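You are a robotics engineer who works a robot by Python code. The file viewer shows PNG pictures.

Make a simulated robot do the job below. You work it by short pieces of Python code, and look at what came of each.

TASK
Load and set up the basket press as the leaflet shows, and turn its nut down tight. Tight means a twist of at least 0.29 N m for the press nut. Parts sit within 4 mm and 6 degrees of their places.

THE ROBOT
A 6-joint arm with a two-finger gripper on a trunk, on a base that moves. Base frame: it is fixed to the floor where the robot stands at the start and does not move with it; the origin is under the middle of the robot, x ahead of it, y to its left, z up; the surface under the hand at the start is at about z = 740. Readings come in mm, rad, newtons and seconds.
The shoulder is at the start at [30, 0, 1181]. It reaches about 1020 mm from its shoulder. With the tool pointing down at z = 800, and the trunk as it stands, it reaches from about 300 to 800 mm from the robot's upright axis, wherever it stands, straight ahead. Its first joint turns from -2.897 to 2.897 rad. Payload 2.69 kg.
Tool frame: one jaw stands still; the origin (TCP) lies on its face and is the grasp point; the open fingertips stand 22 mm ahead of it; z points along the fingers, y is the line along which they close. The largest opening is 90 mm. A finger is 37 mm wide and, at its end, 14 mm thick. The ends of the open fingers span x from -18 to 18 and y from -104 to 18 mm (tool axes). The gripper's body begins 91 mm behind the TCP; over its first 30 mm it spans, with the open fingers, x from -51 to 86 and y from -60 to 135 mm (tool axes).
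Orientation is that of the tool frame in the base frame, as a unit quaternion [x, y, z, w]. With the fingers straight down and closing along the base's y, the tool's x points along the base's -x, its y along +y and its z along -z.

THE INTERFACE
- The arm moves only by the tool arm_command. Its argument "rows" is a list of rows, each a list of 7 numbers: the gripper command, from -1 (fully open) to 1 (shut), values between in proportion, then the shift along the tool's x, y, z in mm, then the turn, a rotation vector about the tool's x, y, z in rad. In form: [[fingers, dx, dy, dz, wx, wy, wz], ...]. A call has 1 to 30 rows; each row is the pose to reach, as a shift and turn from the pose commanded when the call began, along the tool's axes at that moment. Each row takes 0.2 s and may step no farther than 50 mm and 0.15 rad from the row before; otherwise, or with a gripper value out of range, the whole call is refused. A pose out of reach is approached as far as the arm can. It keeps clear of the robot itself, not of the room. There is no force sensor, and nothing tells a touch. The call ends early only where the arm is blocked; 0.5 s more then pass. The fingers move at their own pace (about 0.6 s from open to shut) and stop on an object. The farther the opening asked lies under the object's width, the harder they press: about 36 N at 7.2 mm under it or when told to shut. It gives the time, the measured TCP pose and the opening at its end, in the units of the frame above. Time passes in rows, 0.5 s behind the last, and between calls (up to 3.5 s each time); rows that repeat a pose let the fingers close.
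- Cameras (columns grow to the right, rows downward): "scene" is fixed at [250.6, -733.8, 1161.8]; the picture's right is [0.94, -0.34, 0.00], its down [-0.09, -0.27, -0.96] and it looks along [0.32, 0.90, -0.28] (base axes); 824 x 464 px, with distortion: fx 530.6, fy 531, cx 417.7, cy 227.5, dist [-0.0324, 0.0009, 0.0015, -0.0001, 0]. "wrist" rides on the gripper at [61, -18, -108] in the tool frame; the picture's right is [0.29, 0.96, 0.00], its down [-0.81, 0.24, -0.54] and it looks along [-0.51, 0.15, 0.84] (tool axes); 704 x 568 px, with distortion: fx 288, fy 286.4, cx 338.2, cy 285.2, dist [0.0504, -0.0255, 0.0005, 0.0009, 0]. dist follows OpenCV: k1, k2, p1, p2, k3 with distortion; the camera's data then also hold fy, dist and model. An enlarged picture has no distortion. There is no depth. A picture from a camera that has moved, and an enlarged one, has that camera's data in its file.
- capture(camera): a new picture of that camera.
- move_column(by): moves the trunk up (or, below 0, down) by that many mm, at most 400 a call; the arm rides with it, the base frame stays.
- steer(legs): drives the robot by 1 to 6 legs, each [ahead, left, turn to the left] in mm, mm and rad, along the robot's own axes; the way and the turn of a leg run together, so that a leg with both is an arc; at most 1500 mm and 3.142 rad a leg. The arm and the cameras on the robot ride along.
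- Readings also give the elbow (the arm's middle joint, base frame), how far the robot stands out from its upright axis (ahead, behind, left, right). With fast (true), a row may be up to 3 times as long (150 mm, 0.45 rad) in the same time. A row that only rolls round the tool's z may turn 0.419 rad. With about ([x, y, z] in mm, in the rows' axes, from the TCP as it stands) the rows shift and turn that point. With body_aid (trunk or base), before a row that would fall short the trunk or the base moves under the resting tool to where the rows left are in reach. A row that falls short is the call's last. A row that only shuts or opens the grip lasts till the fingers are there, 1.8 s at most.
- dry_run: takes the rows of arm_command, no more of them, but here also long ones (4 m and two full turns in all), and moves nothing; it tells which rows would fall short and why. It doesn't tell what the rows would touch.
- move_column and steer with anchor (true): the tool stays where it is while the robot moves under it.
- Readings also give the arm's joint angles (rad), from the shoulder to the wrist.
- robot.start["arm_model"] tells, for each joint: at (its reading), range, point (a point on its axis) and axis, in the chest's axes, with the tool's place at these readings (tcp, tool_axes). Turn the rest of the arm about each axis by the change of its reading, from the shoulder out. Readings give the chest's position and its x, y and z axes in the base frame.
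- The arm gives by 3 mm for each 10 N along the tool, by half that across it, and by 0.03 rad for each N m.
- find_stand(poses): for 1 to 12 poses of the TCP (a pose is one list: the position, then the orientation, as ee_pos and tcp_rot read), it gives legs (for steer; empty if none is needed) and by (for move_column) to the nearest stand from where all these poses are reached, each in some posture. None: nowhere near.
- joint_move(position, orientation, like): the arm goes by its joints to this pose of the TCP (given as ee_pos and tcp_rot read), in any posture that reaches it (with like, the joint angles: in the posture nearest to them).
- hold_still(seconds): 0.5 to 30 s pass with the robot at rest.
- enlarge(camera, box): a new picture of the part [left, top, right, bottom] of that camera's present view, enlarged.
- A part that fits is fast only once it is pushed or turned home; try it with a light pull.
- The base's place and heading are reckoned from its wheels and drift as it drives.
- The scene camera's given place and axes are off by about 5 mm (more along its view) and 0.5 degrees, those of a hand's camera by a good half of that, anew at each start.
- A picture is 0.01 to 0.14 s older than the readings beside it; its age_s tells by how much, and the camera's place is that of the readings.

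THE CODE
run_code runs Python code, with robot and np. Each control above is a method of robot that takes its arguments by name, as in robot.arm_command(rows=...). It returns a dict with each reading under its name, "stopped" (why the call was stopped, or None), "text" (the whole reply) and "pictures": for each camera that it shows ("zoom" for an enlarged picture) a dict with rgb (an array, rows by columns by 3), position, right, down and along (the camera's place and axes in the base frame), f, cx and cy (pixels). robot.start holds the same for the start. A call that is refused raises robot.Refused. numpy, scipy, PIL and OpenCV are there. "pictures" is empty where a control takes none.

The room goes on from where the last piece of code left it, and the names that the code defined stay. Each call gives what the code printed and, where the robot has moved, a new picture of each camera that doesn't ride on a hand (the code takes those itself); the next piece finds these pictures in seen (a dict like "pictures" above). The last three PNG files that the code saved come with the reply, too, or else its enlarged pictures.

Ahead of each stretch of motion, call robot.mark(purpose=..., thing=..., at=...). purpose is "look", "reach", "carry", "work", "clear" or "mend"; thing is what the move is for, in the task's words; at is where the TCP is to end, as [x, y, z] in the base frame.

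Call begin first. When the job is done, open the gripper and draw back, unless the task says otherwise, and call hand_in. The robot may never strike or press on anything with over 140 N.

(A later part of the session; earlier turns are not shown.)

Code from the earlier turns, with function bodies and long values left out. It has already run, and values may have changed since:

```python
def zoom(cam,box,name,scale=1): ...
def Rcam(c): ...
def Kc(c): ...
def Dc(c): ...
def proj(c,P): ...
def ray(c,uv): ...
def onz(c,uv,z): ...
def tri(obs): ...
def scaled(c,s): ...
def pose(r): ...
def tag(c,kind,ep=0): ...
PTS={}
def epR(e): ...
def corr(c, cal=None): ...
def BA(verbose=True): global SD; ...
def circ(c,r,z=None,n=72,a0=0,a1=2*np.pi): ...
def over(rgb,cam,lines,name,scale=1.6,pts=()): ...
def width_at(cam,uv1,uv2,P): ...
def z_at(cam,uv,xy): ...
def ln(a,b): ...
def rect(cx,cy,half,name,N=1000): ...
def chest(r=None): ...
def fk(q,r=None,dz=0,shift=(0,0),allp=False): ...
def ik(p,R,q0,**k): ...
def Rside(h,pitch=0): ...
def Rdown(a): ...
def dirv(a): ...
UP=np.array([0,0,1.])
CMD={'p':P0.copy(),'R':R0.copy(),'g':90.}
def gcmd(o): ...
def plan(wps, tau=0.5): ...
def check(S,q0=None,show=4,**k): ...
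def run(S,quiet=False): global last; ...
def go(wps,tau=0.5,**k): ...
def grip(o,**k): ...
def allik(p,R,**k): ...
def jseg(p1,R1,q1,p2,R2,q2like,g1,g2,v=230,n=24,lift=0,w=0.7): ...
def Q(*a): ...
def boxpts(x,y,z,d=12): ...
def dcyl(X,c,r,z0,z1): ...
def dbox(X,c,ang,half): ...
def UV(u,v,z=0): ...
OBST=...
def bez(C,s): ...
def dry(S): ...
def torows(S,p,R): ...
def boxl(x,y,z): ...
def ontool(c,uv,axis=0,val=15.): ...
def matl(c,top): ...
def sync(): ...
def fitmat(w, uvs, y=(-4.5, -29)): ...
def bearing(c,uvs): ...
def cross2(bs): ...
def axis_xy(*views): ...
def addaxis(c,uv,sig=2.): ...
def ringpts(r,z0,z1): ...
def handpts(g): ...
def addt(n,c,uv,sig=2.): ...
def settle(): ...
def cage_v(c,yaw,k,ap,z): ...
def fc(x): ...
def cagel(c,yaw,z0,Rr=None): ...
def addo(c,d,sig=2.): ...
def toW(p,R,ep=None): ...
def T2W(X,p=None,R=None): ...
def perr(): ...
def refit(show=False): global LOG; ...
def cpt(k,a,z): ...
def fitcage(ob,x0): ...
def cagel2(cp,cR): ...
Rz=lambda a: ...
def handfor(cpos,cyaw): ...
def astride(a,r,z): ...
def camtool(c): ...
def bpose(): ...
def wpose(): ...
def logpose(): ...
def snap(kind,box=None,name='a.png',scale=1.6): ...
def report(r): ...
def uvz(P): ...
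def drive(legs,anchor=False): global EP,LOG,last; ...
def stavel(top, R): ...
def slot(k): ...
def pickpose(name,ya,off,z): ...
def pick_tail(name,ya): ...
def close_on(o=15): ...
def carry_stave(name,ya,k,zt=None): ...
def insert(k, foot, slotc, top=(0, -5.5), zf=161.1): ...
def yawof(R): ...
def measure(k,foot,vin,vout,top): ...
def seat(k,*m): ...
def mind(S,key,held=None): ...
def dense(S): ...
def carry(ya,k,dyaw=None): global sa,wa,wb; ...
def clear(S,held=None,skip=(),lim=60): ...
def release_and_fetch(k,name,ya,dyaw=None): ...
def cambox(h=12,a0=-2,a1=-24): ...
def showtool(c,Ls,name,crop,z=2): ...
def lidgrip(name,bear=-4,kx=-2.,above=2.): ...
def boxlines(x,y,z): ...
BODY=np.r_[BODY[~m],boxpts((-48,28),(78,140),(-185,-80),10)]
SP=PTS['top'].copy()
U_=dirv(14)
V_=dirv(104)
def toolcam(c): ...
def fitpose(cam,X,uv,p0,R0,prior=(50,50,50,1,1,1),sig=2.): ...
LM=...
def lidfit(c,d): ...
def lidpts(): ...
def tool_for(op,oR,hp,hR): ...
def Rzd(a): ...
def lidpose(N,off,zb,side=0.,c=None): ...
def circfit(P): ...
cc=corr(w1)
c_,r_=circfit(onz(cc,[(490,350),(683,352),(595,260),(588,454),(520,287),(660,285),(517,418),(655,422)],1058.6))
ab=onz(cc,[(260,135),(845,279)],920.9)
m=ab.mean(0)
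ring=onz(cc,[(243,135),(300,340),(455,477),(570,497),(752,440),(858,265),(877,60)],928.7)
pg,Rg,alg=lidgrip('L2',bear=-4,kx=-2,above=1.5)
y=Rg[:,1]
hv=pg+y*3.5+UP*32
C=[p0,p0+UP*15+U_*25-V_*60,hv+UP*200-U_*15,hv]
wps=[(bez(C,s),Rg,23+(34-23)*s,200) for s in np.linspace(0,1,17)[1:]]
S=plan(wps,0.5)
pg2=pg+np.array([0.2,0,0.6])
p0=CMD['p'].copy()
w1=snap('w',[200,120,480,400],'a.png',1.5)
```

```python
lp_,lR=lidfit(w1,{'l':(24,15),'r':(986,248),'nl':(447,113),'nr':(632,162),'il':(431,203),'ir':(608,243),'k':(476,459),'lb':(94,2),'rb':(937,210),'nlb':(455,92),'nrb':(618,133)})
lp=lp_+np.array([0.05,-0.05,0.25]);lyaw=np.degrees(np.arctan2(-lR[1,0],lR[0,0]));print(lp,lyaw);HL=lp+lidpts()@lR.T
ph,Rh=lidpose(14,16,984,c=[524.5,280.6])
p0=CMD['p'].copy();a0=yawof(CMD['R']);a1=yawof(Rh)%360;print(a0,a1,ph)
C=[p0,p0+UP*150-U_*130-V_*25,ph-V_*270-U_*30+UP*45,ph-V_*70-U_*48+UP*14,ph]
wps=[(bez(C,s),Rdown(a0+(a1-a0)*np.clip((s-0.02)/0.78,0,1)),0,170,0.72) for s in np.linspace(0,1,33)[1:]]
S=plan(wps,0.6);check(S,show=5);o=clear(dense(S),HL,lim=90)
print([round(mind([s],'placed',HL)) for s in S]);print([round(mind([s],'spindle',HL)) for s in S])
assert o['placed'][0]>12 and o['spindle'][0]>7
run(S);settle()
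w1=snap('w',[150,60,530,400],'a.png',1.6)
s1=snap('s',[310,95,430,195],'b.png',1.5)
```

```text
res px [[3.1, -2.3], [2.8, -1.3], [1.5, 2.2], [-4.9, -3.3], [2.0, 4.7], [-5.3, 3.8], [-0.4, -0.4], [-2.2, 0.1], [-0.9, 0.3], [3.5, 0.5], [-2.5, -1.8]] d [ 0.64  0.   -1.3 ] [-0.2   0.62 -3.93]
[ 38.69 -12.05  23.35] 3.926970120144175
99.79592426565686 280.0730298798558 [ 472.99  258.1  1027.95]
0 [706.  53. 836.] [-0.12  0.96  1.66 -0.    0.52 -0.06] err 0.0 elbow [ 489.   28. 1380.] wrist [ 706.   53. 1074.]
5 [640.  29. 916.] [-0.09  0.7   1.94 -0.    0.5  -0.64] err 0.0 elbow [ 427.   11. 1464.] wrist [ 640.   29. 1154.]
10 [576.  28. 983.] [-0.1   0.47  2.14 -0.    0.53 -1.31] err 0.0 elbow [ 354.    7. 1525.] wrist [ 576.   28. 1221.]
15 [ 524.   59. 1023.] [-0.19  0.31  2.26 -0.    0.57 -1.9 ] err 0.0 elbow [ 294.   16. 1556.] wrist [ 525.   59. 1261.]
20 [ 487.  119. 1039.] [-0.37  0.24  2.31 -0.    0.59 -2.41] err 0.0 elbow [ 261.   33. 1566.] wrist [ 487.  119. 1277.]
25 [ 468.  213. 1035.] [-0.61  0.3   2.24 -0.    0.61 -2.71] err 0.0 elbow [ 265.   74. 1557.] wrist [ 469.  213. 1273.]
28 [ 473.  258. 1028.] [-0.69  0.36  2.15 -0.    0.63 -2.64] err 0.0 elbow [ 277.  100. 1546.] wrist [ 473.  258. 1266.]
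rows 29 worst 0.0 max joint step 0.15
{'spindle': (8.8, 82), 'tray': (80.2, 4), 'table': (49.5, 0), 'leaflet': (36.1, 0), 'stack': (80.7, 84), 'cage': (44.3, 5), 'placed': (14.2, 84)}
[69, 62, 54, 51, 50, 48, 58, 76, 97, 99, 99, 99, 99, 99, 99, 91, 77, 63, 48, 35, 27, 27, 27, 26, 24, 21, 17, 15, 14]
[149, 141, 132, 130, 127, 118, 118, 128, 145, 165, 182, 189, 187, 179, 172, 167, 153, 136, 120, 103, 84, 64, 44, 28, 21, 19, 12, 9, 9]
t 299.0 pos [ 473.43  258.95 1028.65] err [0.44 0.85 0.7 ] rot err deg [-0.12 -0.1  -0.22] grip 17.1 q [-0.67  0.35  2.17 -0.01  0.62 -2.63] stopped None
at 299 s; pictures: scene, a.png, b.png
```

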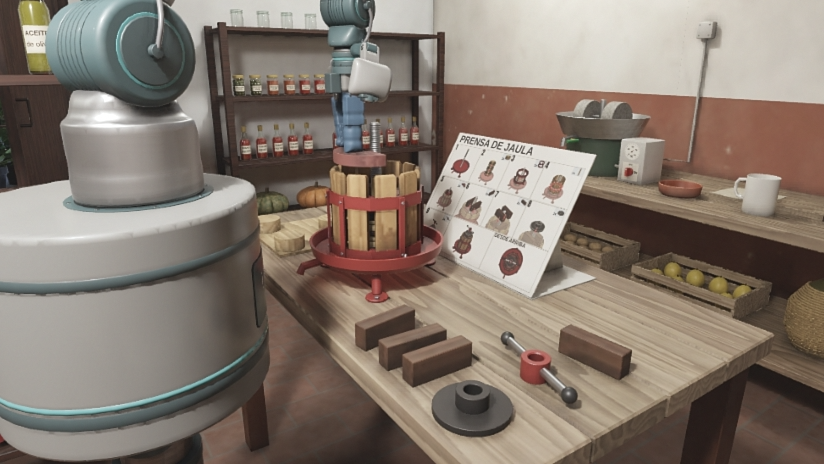

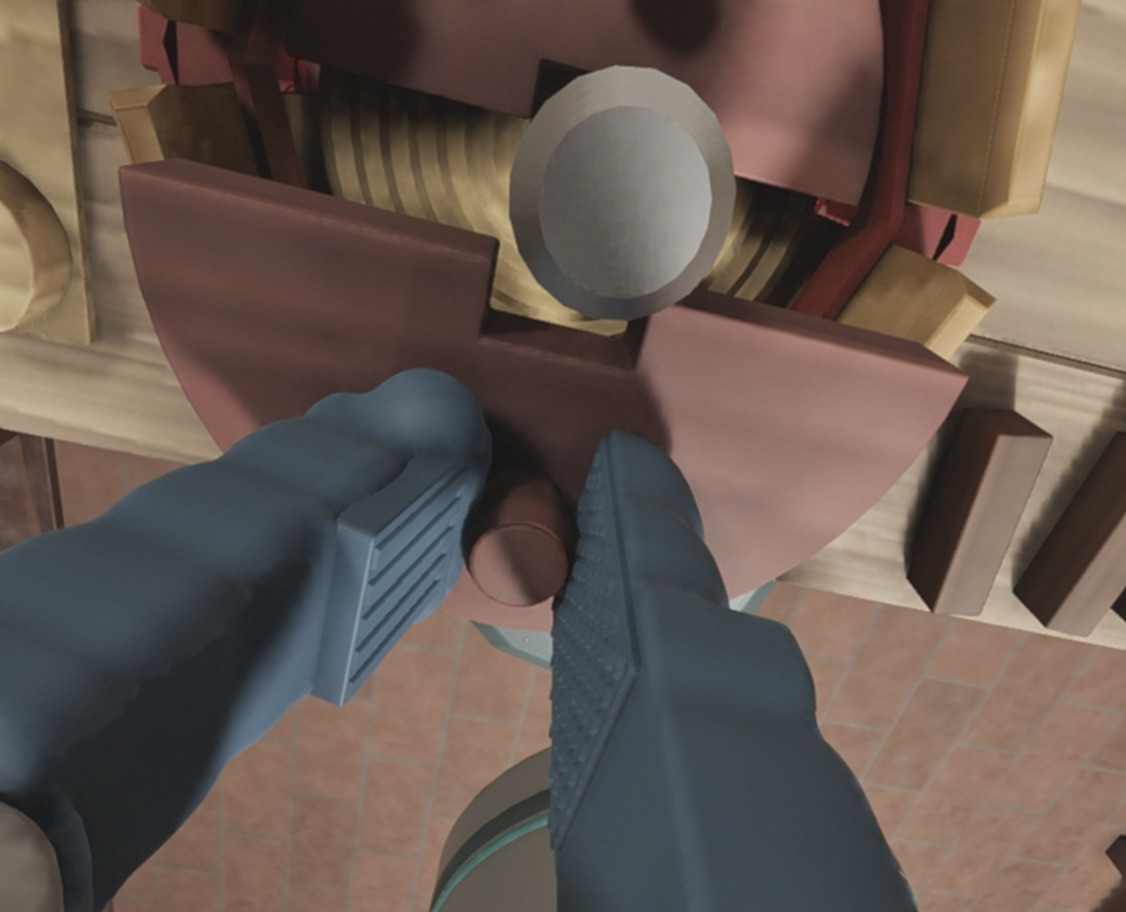

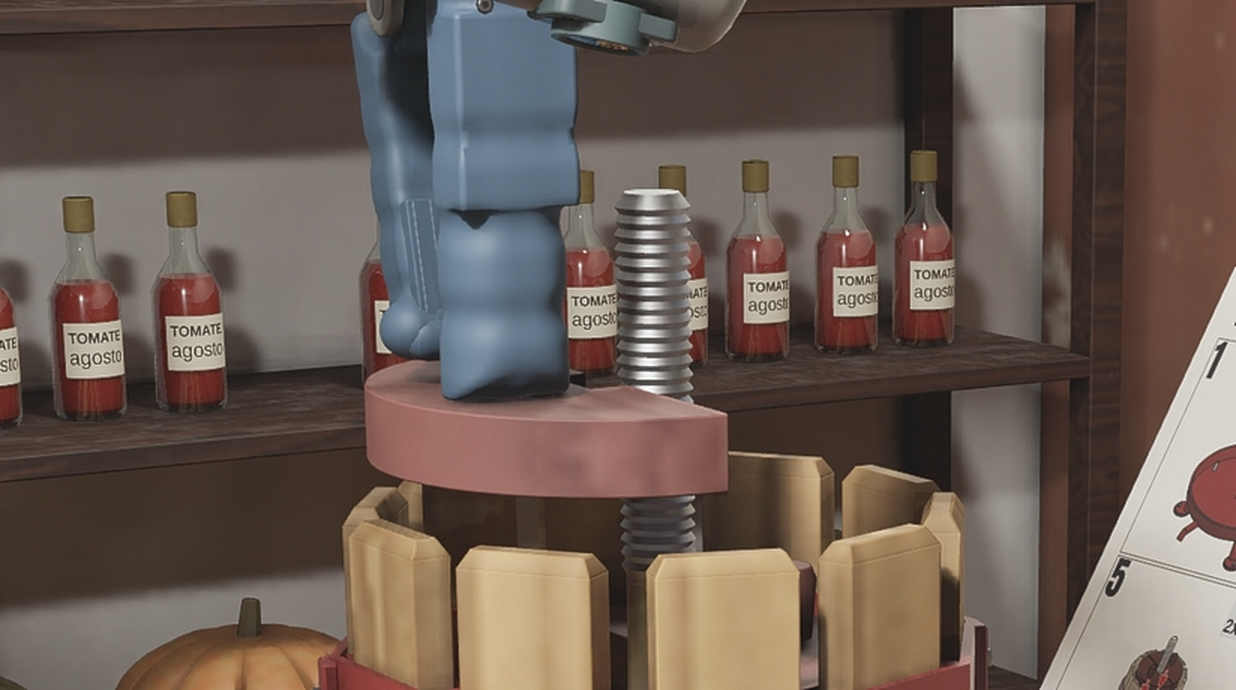

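```python
cc=corr(w1)
c_,r_=circfit(onz(cc,[(538,200),(711,200),(635,105),(615,299),(562,137),(690,138),(560,265),(685,266)],1058.6));print('spindle',c_,r_,perr())
ab=onz(cc,[(287,57),(530,118),(740,177),(860,206),(541,59)],920.9);print([((p[:2]-c_)@U_[:2],(p[:2]-c_)@V_[:2]) for p in ab])
lp2,lR2=lidfit(w1,{'l':(119,169),'r':(968,377),'nl':(494,256),'il':(480,334),'ir':(635,370),'k':(517,563),'lb':(179,158),'rb':(923,342),'nlb':(498,238)});print(lp2,lp)
print(proj(corr(s1),[SP]),proj(corr(s1),T2W([lp+lR@np.array(LM[k]) for k in('r','rb')])))
ring=onz(cc,[(884,100),(864,215),(790,305),(275,90),(303,180)],928.7);print(np.linalg.norm(ring[:,:2]-c_,axis=1),np.degrees(np.arctan2(ring[:,1]-c_[1],ring[:,0]-c_[0])))
```

```text
spindle [524.92 280.98] 7.943719599899619 [0.31 0.62 0.62]
[(np.float64(2.1907280689626765), np.float64(70.27890381255406)), (np.float64(2.648643571002983), np.float64(13.531434560611924)), (np.float64(1.7836325783192557), np.float64(-39.3973050609713)), (np.float64(2.2499829213826024), np.float64(-70.96020764943405)), (np.float64(14.496518420006074), np.float64(13.342473457373218))]
res px [[1.9, -2.3], [1.1, -3.4], [-0.7, 1.5], [-0.5, 5.2], [-5.7, 3.8], [0.5, -2.5], [-1.3, -0.1], [-0.7, -0.1], [3.7, -0.0]] d [ 0.78 -0.07 -1.06] [-0.01  0.41 -3.87]
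[ 38.78 -12.07  23.34] [ 38.69 -12.05  23.35]
[[650.23 191.02]] [[728.97 412.  ]
 [731.   486.85]]
[68.64 69.92 64.29 70.61 66.95] [-55.84 -75.36 -96.77 107.62 122.49]
at 299 s; pictures: none, as the robot has not moved
```

```python
csp=np.array([524.9,281.0,0])-np.array([0.1,0.3,0])
pi_,Ri=lidpose(14,0.9,980,c=csp); pm,_=lidpose(14,0.7,912,c=csp); ps,Rs=lidpose(14,0.4,900.8,c=csp)
S=plan([(pi_,Ri,0,45),(pm,Ri,0,70),(ps,Rs,0,25)],0.35)
run(S)
w1=snap('w',[150,60,530,400],'a.png',1.6)
s1=snap('s',[310,95,430,195],'b.png',1.5)
```

```text
t 301.4 pos [489.48 262.46 946.25] err [1.05 0.49 1.5 ] rot err deg [-0.14 -0.16 -0.28] grip 17.1 q [-0.66  0.55  2.15 -0.01  0.44 -2.65] stopped None
at 301 s; pictures: scene, a.png, b.png
```

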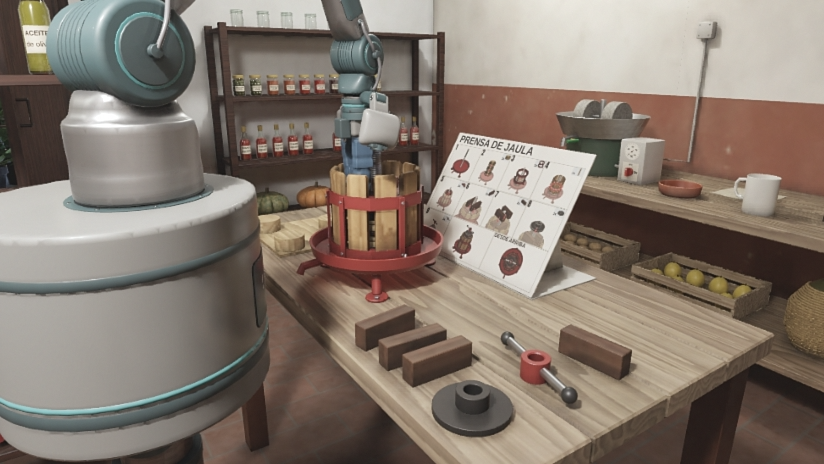

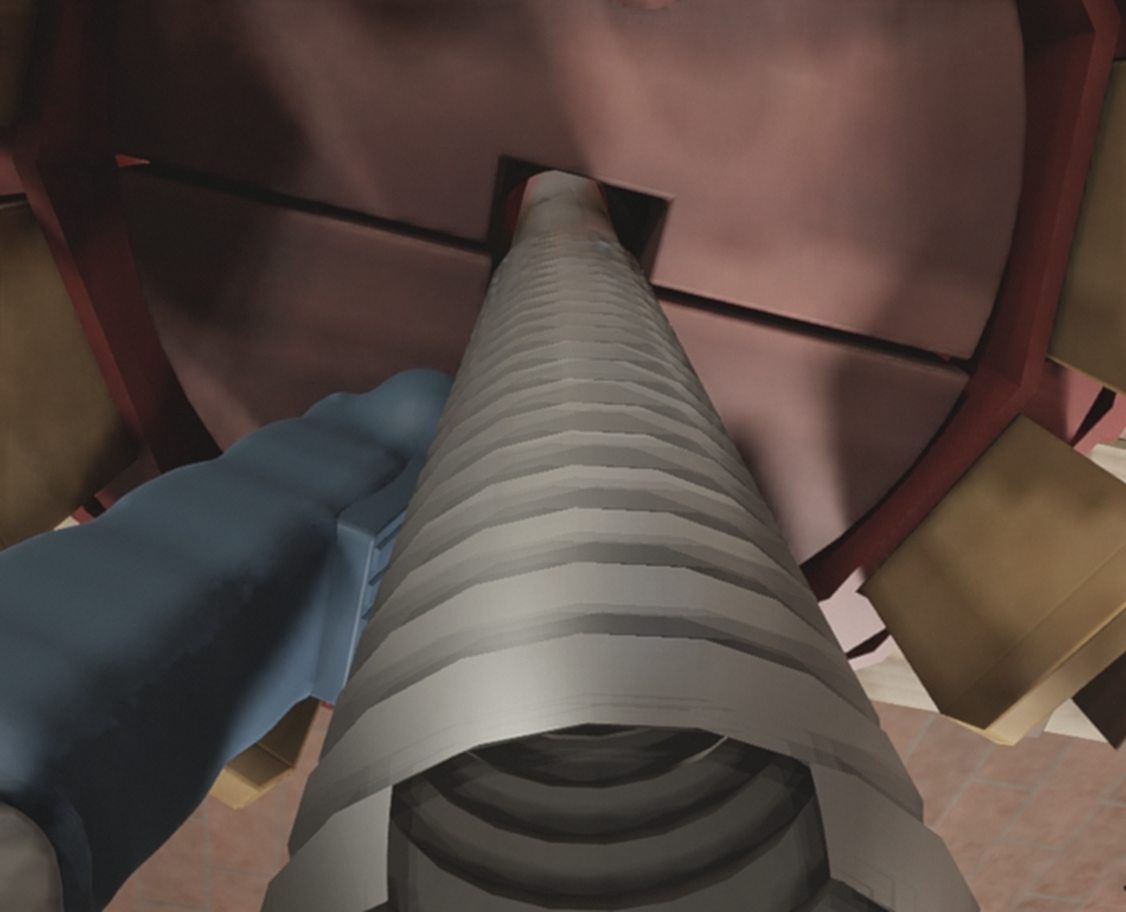

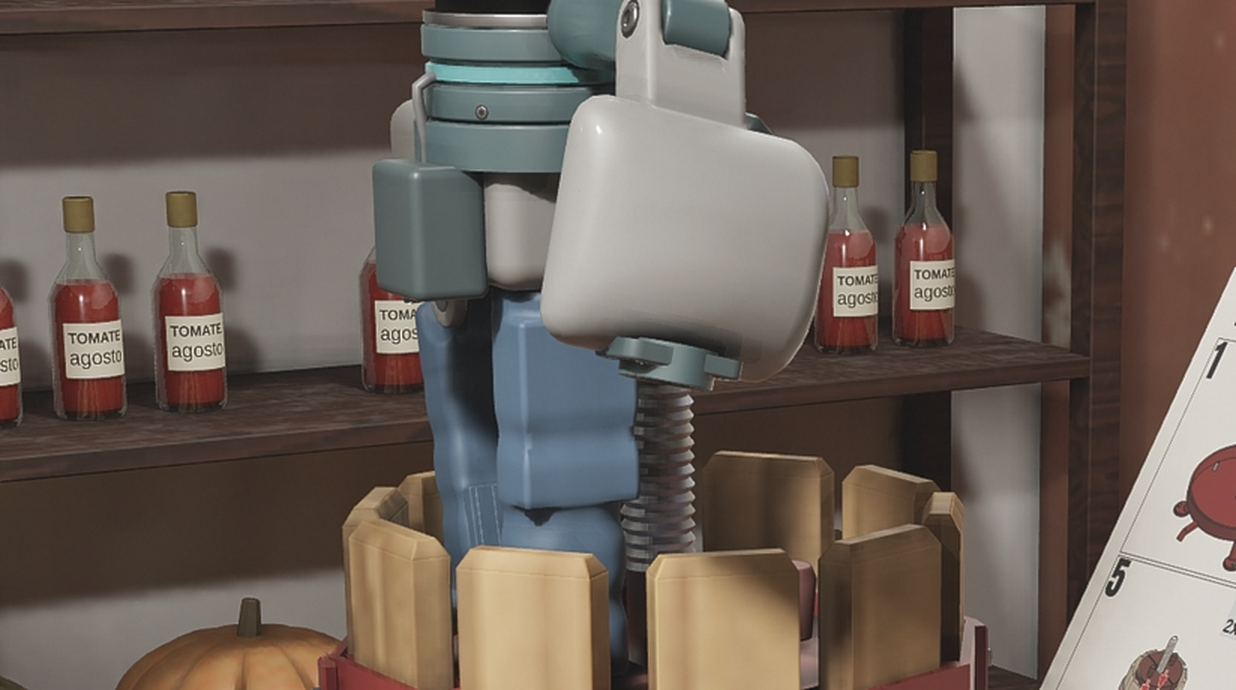

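```python
p0=CMD['p'].copy();y=CMD['R'][:,1]
robot.mark(purpose='clear',thing='half lid',at=[float(x) for x in p0+UP*70])
grip(23)
go([(p0+y*1.0+UP*3,None,23,20),(p0+y*1.0+UP*30-U_*1,None,23,90),(p0+y*3.0+UP*70-U_*10,None,23,130)],0.3); settle()
w1=snap('w',[130,0,550,400],'a.png',1.6)
w0=snap('w',None,'b.png',1.5)
```

```text
t 302.2 pos [489.3  261.98 946.18] err [0.87 0.   1.43] rot err deg [-0.26 -0.21 -0.28] grip 22.9 q [-0.66  0.55  2.15 -0.01  0.44 -2.64] stopped None
t 303.9 pos [ 478.92  255.98 1014.08] err [-0.33 -0.62 -0.67] rot err deg [-0.3  -0.23 -0.27] grip 22.9 q [-0.66  0.38  2.17 -0.01  0.59 -2.64] stopped None
at 304 s; pictures: scene, a.png, b.png
```

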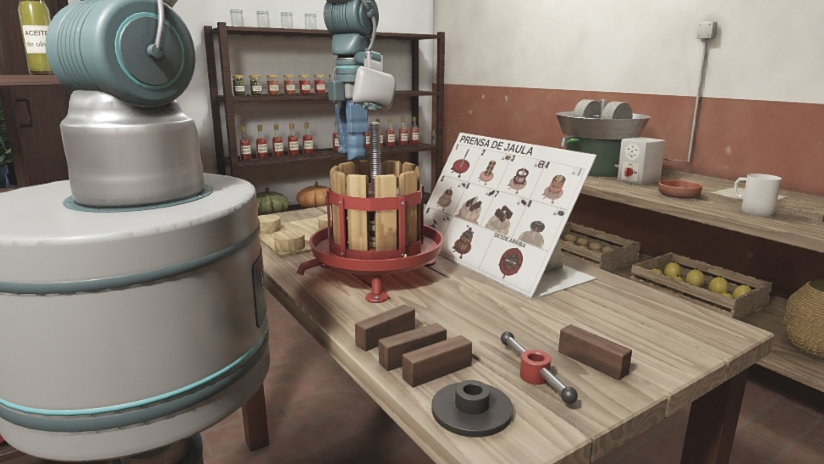

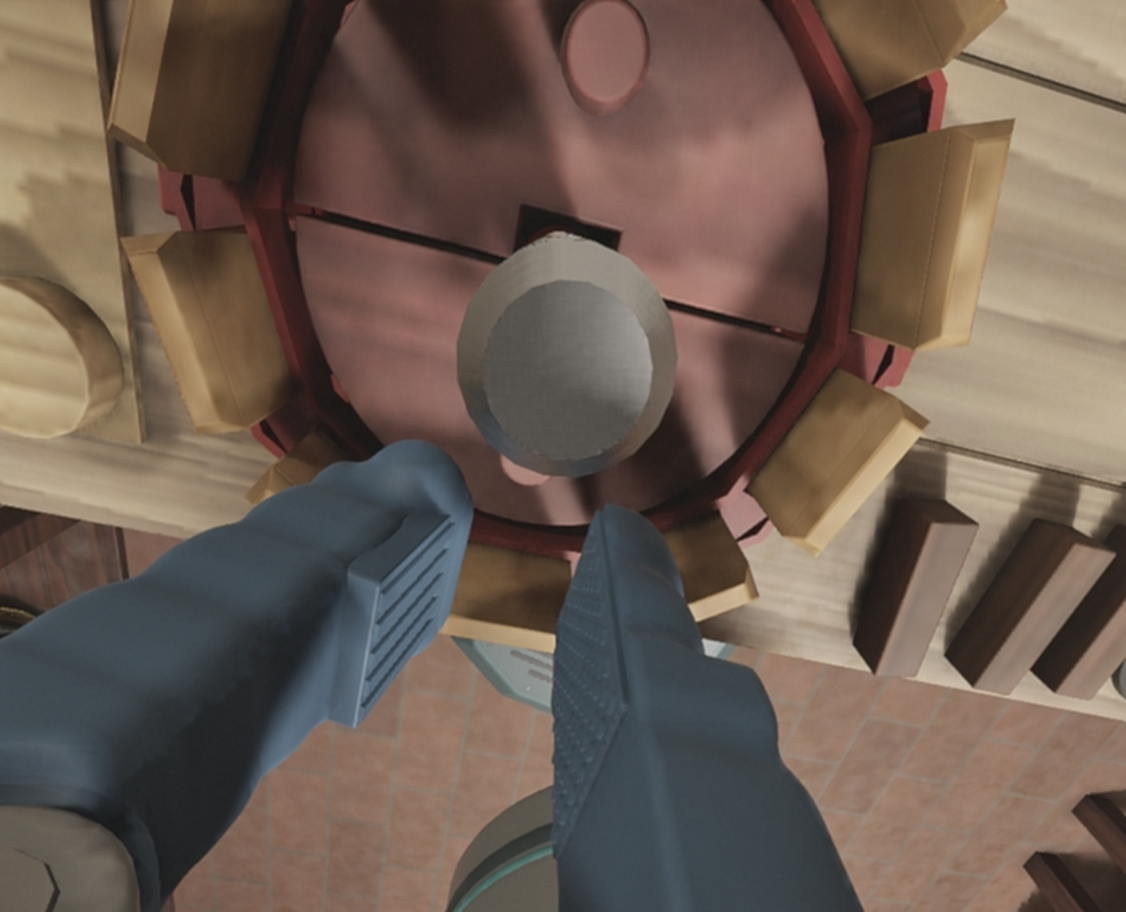

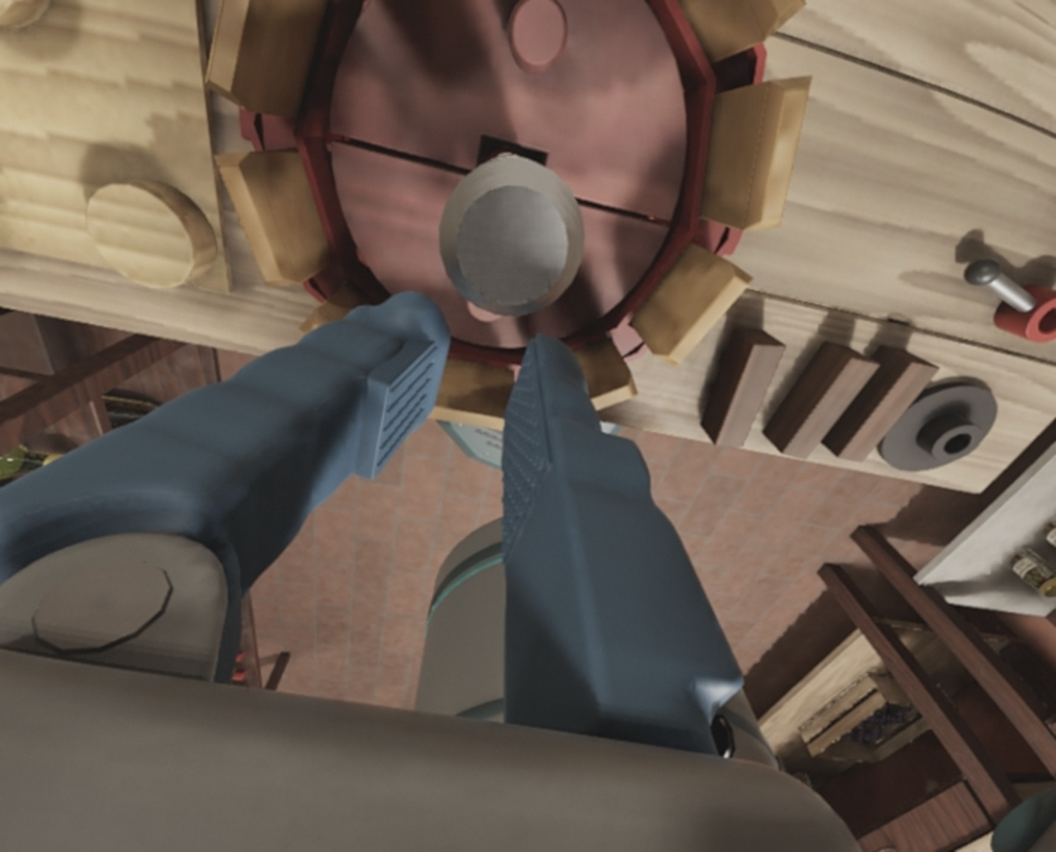

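```python
cc=corr(w1)
c_,r_=circfit(onz(cc,[(484,372),(652,372),(570,281),(565,458),(508,308),(628,308),(508,436),(628,433)],1058.6));print('spindle',c_,r_)
print('far knob',[(float((p[:2]-c_)@U_[:2]),float((p[:2]-c_)@V_[:2])) for p in onz(cc,[(606,48)],943.3)],'split',[(round(float((p[:2]-c_)@U_[:2]),1),round(float((p[:2]-c_)@V_[:2]),1)) for p in onz(cc,[(296,204),(298,216),(808,334),(805,345)],920.9)])
def Ry(a): a=np.radians(a);return np.array([[np.cos(a),0,np.sin(a)],[0,1,0],[-np.sin(a),0,np.cos(a)]])
BL,BW,BH=104.,27.4,38.6
def blk(n):
    P=np.array([PTS[n+str(i)] for i in range(1,5)]);c=P.mean(0);u,s,vt=np.linalg.svd((P-c)[:,:2]);a=np.degrees(np.arctan2(vt[0,1],vt[0,0]))%180
    e=(P-c)[:,:2]@vt.T;return c,a,np.abs(e).mean(0)*2
for n in 'ABCD': print(n,blk(n))
def bpose_(c,al,off,above,lean=0.,w=BW):
    R0=Rdown(al);return np.array(c)-R0@np.array([off,-w/2,above]),R0@Ry(lean)
def blockpts(d=6): 
    X=boxpts((-BL/2,BL/2),(-BW/2,BW/2),(-BH,0),d);m=(np.abs(X[:,0])>BL/2-.1)|(np.abs(X[:,1])>BW/2-.1)|(X[:,2]<-BH+.1);return X[m]
STK=921.
OBST['knobs']=lambda X:min(dcyl(X,SP+U_*s,9.4,921,943.3) for s in(43,-40.5))
c0=np.array([524.6,280.7,0])
for off,lean,vv in((33,3,31.5),(32,3,31.5),(31,4,31.5),(34,2,31.5)):
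    p,R=bpose_(c0-V_*vv+UP*959.6,284,off,3,lean)
    print(off,lean,[ (k,round(mind([(p,R,31)],k),1)) for k in('placed','knobs')], 'fingers-spindle',round(OBST['spindle'](p+handpts(31)[len(BODY):]@R.T),1),'body',round(OBST['spindle'](p+boxpts((-23,23),(-61,22),(-125,-91),3)@R.T),1))
cD,aD,_=blk('D');pg,Rg=bpose_(cD,aD+90,33,3,3);print(pg,yawof(Rg))
p0=CMD['p'].copy();a0=yawof(CMD['R'])%360;a1=aD+90;hv=pg+Rg[:,1]*4+UP*55
C=[p0,p0-V_*110+UP*12-U_*5,hv+UP*150-U_*70+V_*60,hv]
wps=[(bez(C,s),Rdown(a0+(a1-a0)*s)@Ry(3*s),23+(42-23)*s,230) for s in np.linspace(0,1,21)[1:]]
S=plan(wps,0.6);check(S,show=4);clear(dense(S),lim=60);print([round(mind([s],'placed')) for s in S])
```

```text
spindle [524.51 281.2 ] 7.829436460895932
far knob [(44.13854210714657, 0.13376152233254635)] split [(2.1, 69.3), (-0.5, 68.8), (2.2, -70.9), (-0.7, -71.2)]
A (array([462.99,   7.56, 777.82]), np.float64(22.848542106690633), array([103.3 ,  27.36]))
B (array([484.35, -66.34, 777.89]), np.float64(12.220489957947844), array([103.75,  26.51]))
C (array([ 504.79, -116.22,  777.85]), np.float64(13.855191547453815), array([103.48,  26.53]))
D (array([ 734.44, -169.4 ,  777.72]), np.float64(110.76407691743283), array([104.05,  26.47]))
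33 3 [('placed', np.float64(0.2)), ('knobs', np.float64(0.9))] fingers-spindle 2.1 body 3.4
32 3 [('placed', np.float64(-0.1)), ('knobs', np.float64(0.7))] fingers-spindle 1.1 body 2.4
31 4 [('placed', np.float64(0.0)), ('knobs', np.float64(0.4))] fingers-spindle -0.1 body 3.0
34 2 [('placed', np.float64(-0.5)), ('knobs', np.float64(1.1))] fingers-spindle 3.4 body 2.8
[ 709.93 -143.4   780.72] -159.2359230825672
0 [ 480.  252. 1015.] [-0.66  0.4   2.15  0.    0.59 -2.65] err 0.0 elbow [ 287.  105. 1541.] wrist [ 480.  252. 1253.]
4 [ 521.  135. 1009.] [-0.38  0.37  2.23 -0.01  0.54 -2.54] err 0.0 elbow [ 304.   54. 1546.] wrist [ 517.  136. 1247.]
8 [593. -10. 969.] [-0.02  0.52  2.11 -0.04  0.49 -2.46] err 0.0 elbow [ 370.   -8. 1514.] wrist [ 588.   -5. 1206.]
12 [ 676. -120.  881.] [ 0.17  0.83  1.79 -0.07  0.49 -2.21] err 0.0 elbow [ 455.  -71. 1425.] wrist [ 671. -110. 1119.]
15 [ 706. -145.  836.] [ 0.2   0.98  1.64 -0.09  0.5  -2.06] err 0.0 elbow [ 484.  -86. 1377.] wrist [ 702. -133. 1073.]
rows 16 worst 0.0 max joint step 0.1
{'spindle': (4.4, 6), 'placed': (23.6, 11), 'knobs': (50.4, 0)}
[24, 24, 24, 27, 24, 38, 72, 99, 99, 99, 99, 99, 99, 99, 99, 99]
at 304 s; pictures: none, as the robot has not moved
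```

```python
C=[p0,p0-V_*110+UP*12-U_*32,hv+UP*150-U_*80+V_*50,hv]
wps=[(bez(C,s),Rdown(a0+(a1-a0)*s)@Ry(3*s),23+(42-23)*s,230) for s in np.linspace(0,1,21)[1:]]
S=plan(wps,0.6);check(S,show=0);o=clear(dense(S),lim=60);assert o['spindle'][0]>14
robot.mark(purpose='reach',thing='block',at=[float(x) for x in pg])
run(S);settle()
w1=snap('w',[200,0,500,330],'a.png',1.7)
print(proj(corr(w1),[PTS['D%d'%i] for i in(1,2,3,4)]).round(0))
```

```text
rows 16 worst 0.0 max joint step 0.1
{'spindle': (11.4, 5), 'placed': (23.8, 7), 'knobs': (50.4, 0)}
Traceback (most recent call last):
  File "code121", line 3, in <module>
    S=plan(wps,0.6);check(S,show=0);o=clear(dense(S),lim=60);assert o['spindle'][0]>14
                                                                    ^^^^^^^^^^^^^^^^^^
AssertionError
at 304 s; pictures: none, as the robot has not moved
```

```python
C=[p0,p0-V_*100+UP*12-U_*48,hv+UP*150-U_*80+V_*50,hv]
wps=[(bez(C,s),Rdown(a0+(a1-a0)*s)@Ry(3*s),23+(42-23)*s,230) for s in np.linspace(0,1,21)[1:]]
S=plan(wps,0.6);check(S,show=0);o=clear(dense(S),lim=60);assert o['spindle'][0]>12
robot.mark(purpose='reach',thing='block',at=[float(x) for x in pg])
run(S);settle()
w1=snap('w',[200,0,500,330],'a.png',1.7)
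print(proj(corr(w1),[PTS['D%d'%i] for i in(1,2,3,4)]).round(0))
```

```text
rows 16 worst 0.0 max joint step 0.1
{'spindle': (14.5, 5), 'placed': (23.7, 7), 'knobs': (50.4, 0)}
t 308.2 pos [ 705.95 -143.63  837.08] err [-0.24  1.19  1.36] rot err deg [-0.03  0.08  0.22] grip 41.2 q [ 0.21  0.96  1.67 -0.09  0.49 -2.07] stopped None
[[548. 104.]
 [706. 167.]
 [529. 740.]
 [410. 706.]]
at 308 s; pictures: scene, a.png
```

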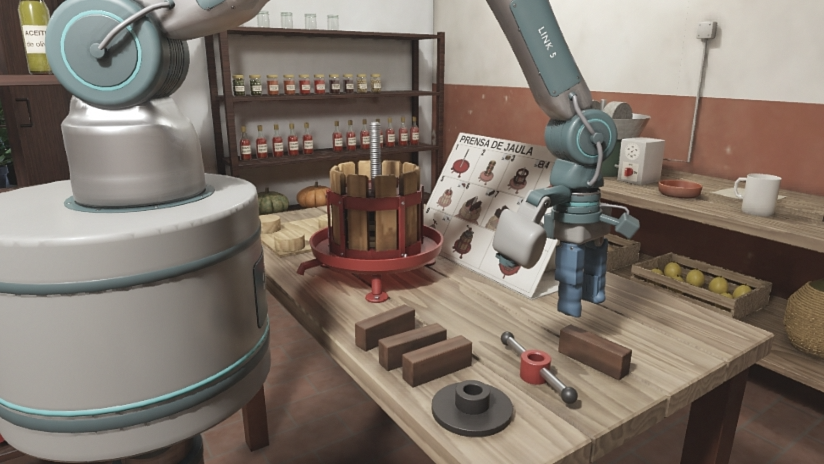

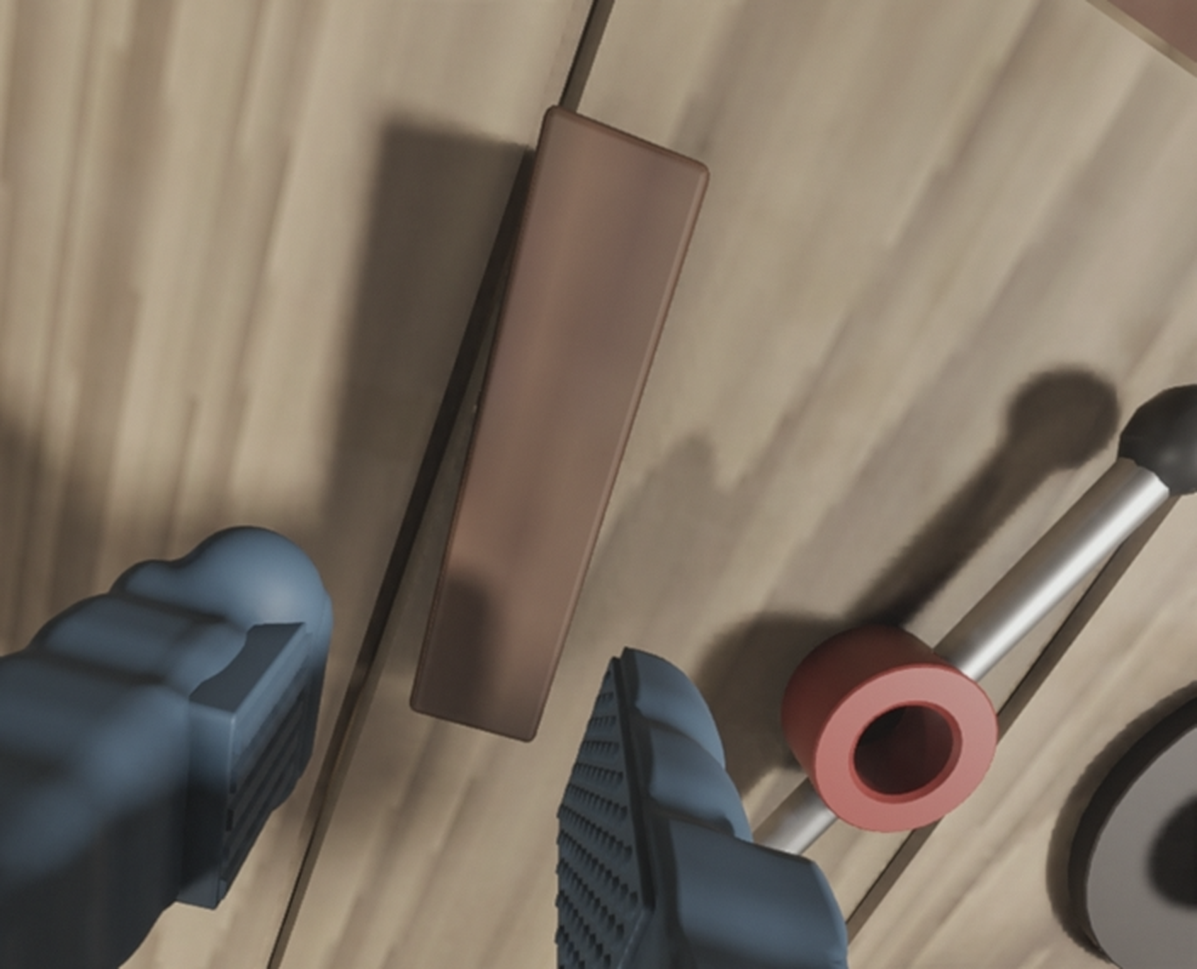

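```python
def blkmeas(c,uv,z=777.3):
    P=onz(corr(c),uv,z);cen=P.mean(0);u,s,vt=np.linalg.svd((P-cen)[:,:2]);a=np.degrees(np.arctan2(vt[0,1],vt[0,0]))%180
    e=(P-cen)[:,:2]@vt.T;d=np.abs(e).mean(0)*2;print('block',cen,a,d);cen[2]=777.8;return cen,a,d
cD,aD,dD=blkmeas(w1,[(548,104),(712,168),(534,744),(408,708)])
nb=onz(corr(w1),[(814,760),(997,735),(925,663),(888,832),(845,695),(968,682),(965,800),(832,808)],770.2);print('nut',circfit(nb))
nb=onz(corr(w1),[(855,760),(953,740),(912,703),(895,794)],769);print('bore',circfit(nb))
BW=dD[1];e=perr();print(e)
pg,Rg=bpose_(cD,aD+90,33,3,3,BW);y=Rg[:,1];pg=pg-e*np.array([.5,.5,0])
go([(pg+y*3+UP*22,Rg,40,120),(pg+y*2.2,Rg,38,60),(pg+y*0.2,Rg,34,12)],0.3)
grip(0)
ptb=wpose()
robot.mark(purpose='carry',thing='block',at=[float(x) for x in bpose_(c0-V_*31.7+UP*959.6,284,33,3,3,BW)[0]])
p0=CMD['p'].copy()
go([(p0+UP*10,None,0,50),(p0+UP*55,None,0,130)],0.3); settle()
w1=snap('w',[200,0,500,330],'a.png',1.7)
s1=snap('s',[540,270,650,370],'b.png',1.5)
```

```text
block [ 733.89 -169.28  777.3 ] 110.67674910103021 [104.98  27.83]
nut (array([ 631.12, -172.51]), np.float64(20.90224449422638))
bore (array([ 630.95, -172.78]), np.float64(11.367223548412905))
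[-0.3   1.06  1.14]
t 310.3 pos [ 709.58 -143.21  780.44] err [ 0.4   0.71 -0.36] rot err deg [ 0.01 -0.08  0.  ] grip 34.1 q [ 0.21  1.08  1.6  -0.11  0.43 -2.05] stopped None
t 310.9 pos [ 709.71 -143.36  780.28] err [ 0.52  0.55 -0.52] rot err deg [-0.06 -0.04 -0.04] grip 27.0 q [ 0.21  1.08  1.6  -0.11  0.43 -2.05] stopped None
t 312.3 pos [ 709.11 -143.55  836.28] err [-0.07  0.36  0.48] rot err deg [ 0.1   0.03 -0.12] grip 27.0 q [ 0.21  0.96  1.65 -0.09  0.5  -2.07] stopped None
at 312 s; pictures: scene, a.png, b.png
```

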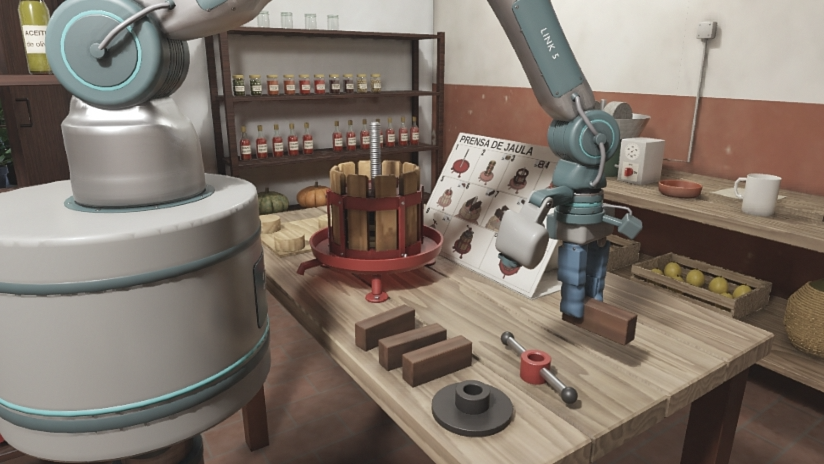

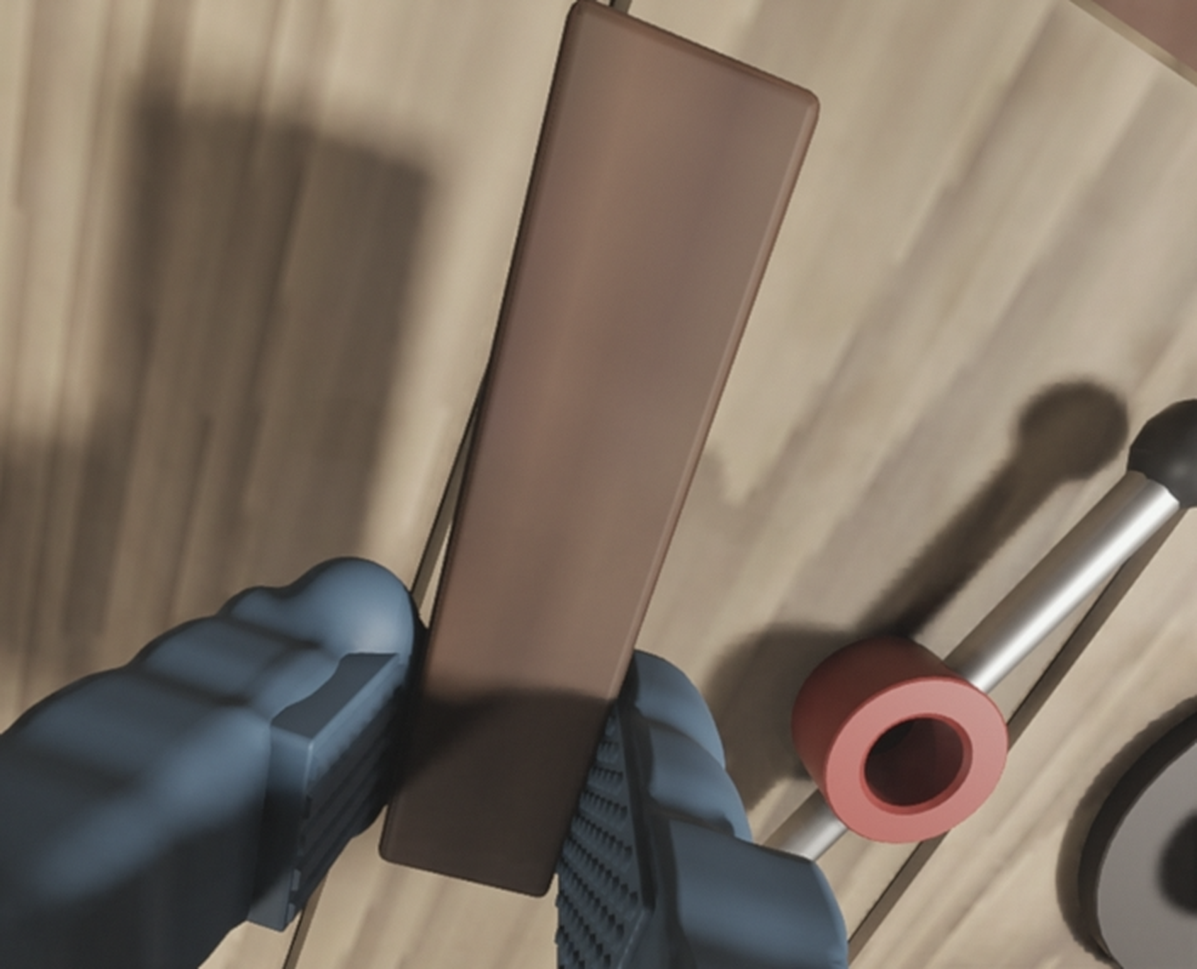

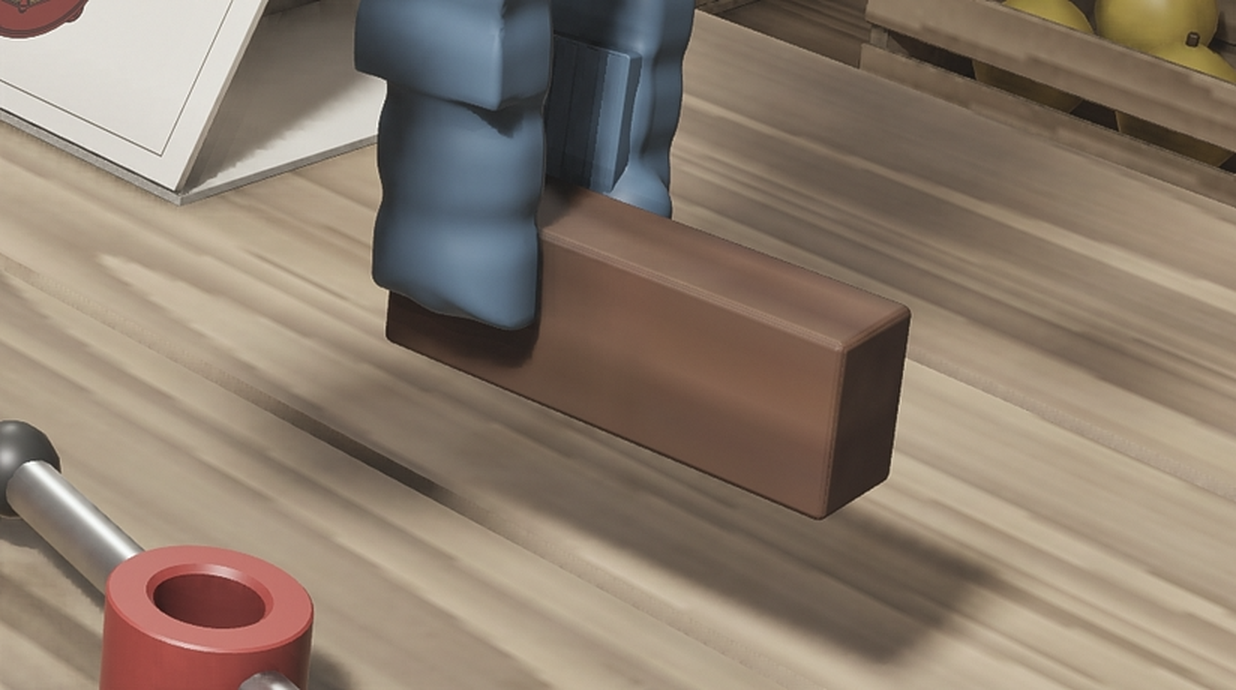

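```python
BL,BW=104.9,27.8
FL=np.diag([1.,-1,-1])
def blkfit(c,uv,off,above,lean,idx=(0,1,2,3)):
    X=np.array([(BL/2,BW/2,-.5),(BL/2,-BW/2,-.5),(-BL/2,-BW/2,-.5),(-BL/2,BW/2,-.5)])[list(idx)]
    Rl=Ry(lean).T
    p,R=fitpose(toolcam(c),X,uv,Rl@np.array([off,-BW/2,above]),Rl@FL,prior=(10,3,3,.01,.05,.05))
    print('in upright hand frame',Ry(lean)@p);return p,R
bp,bR=blkfit(w1,[(573,-3),(824,96),(544,899),(377,859)],33,3,3)
P_,R_=wpose()
Xs=P_+(bp+np.array([(BL/2,-BW/2,0),(BL/2,-BW/2,-BH),(-BL/2,-BW/2,-BH),(BL/2,BW/2,0),(BL/2,BW/2,-BH)])@bR.T)@R_.T
print(proj(corr(s1),Xs).round(0),Xs[:,2])
```

```text
res px [[-0.4, -1.9], [-0.3, 3.1], [2.8, 0.6], [-0.6, -1.0]] d [-0.44  0.35 -0.76] [-0.13 -0.84  0.12]
in upright hand frame [ 32.52 -13.55   2.27]
[[834. 349.]
 [809. 522.]
 [373. 332.]
 [906. 310.]
 [879. 479.]] [833.11 794.52 796.26 833.06 794.46]
at 312 s; pictures: none, as the robot has not moved
```

```python
HO=np.array([32.6,-13.6,2.7]);LEAN=3
def bplace(c,al,lean=None,ho=None):
    lean=LEAN if lean is None else lean;ho=HO if ho is None else ho
    R0=Rdown(al);return np.array(c)-R0@ho,R0@Ry(lean)
def heldblock(): return (HO+blockpts()@FL.T)@Ry(LEAN)
HB=heldblock()
pf,Rf=bplace(c0-V_*31.7+UP*959.6,284)
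ph=pf-U_*7-V_*8+UP*63
p0=CMD['p'].copy();a0=yawof(CMD['R'])%360
C=[p0,p0+UP*140-U_*50+V_*50,ph-V_*170+UP*35,ph-V_*30+UP*6,ph]
wps=[(bez(C,s),Rdown(a0+(284-a0)*min(1,s/0.8))@Ry(LEAN),0,200) for s in np.linspace(0,1,25)[1:]]
S=plan(wps,0.6);check(S,show=5);o=clear(dense(S),HB,lim=90)
print([round(mind([s],'placed',HB)) for s in S]);print([round(mind([s],'spindle',HB)) for s in S])
assert o['placed'][0]>12 and o['spindle'][0]>7
run(S);settle()
w1=snap('w',[130,0,550,400],'a.png',1.6)
s1=snap('s',[310,95,430,195],'b.png',1.5)
```

```text
0 [ 706. -142.  841.] [ 0.19  0.96  1.65 -0.09  0.51 -2.07] err 0.0 elbow [ 482.  -86. 1382.] wrist [ 702. -130. 1079.]
5 [633. -63. 956.] [ 0.07  0.6   1.99 -0.07  0.51 -2.43] err 0.0 elbow [ 397.  -36. 1493.] wrist [ 624.  -54. 1194.]
10 [ 547.   87. 1025.] [-0.26  0.34  2.21 -0.04  0.54 -2.71] err 0.0 elbow [ 301.   28. 1551.] wrist [ 535.   89. 1262.]
15 [ 501.  214. 1026.] [-0.58  0.34  2.19 -0.04  0.56 -2.79] err 0.0 elbow [ 282.   78. 1550.] wrist [ 489.  211. 1264.]
16 [ 499.  219. 1025.] [-0.59  0.35  2.19 -0.04  0.55 -2.77] err 0.0 elbow [ 282.   81. 1549.] wrist [ 487.  216. 1263.]
rows 17 worst 0.0 max joint step 0.09
{'spindle': (12.9, 48), 'table': (58.2, 0), 'stack': (63.0, 48), 'cage': (55.0, 48), 'placed': (15.0, 48), 'knobs': (43.8, 48)}
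[99, 99, 99, 99, 99, 99, 99, 99, 99, 99, 75, 51, 27, 20, 18, 16, 15]
[382, 374, 355, 329, 303, 280, 257, 221, 184, 148, 116, 92, 67, 41, 21, 14, 13]
t 316.2 pos [ 498.18  220.58 1025.07] err [-0.89  1.17 -0.23] rot err deg [ 0.18 -0.1  -0.4 ] grip 27.0 q [-0.58  0.33  2.21 -0.03  0.54 -2.78] stopped None
at 316 s; pictures: scene, a.png, b.png
```

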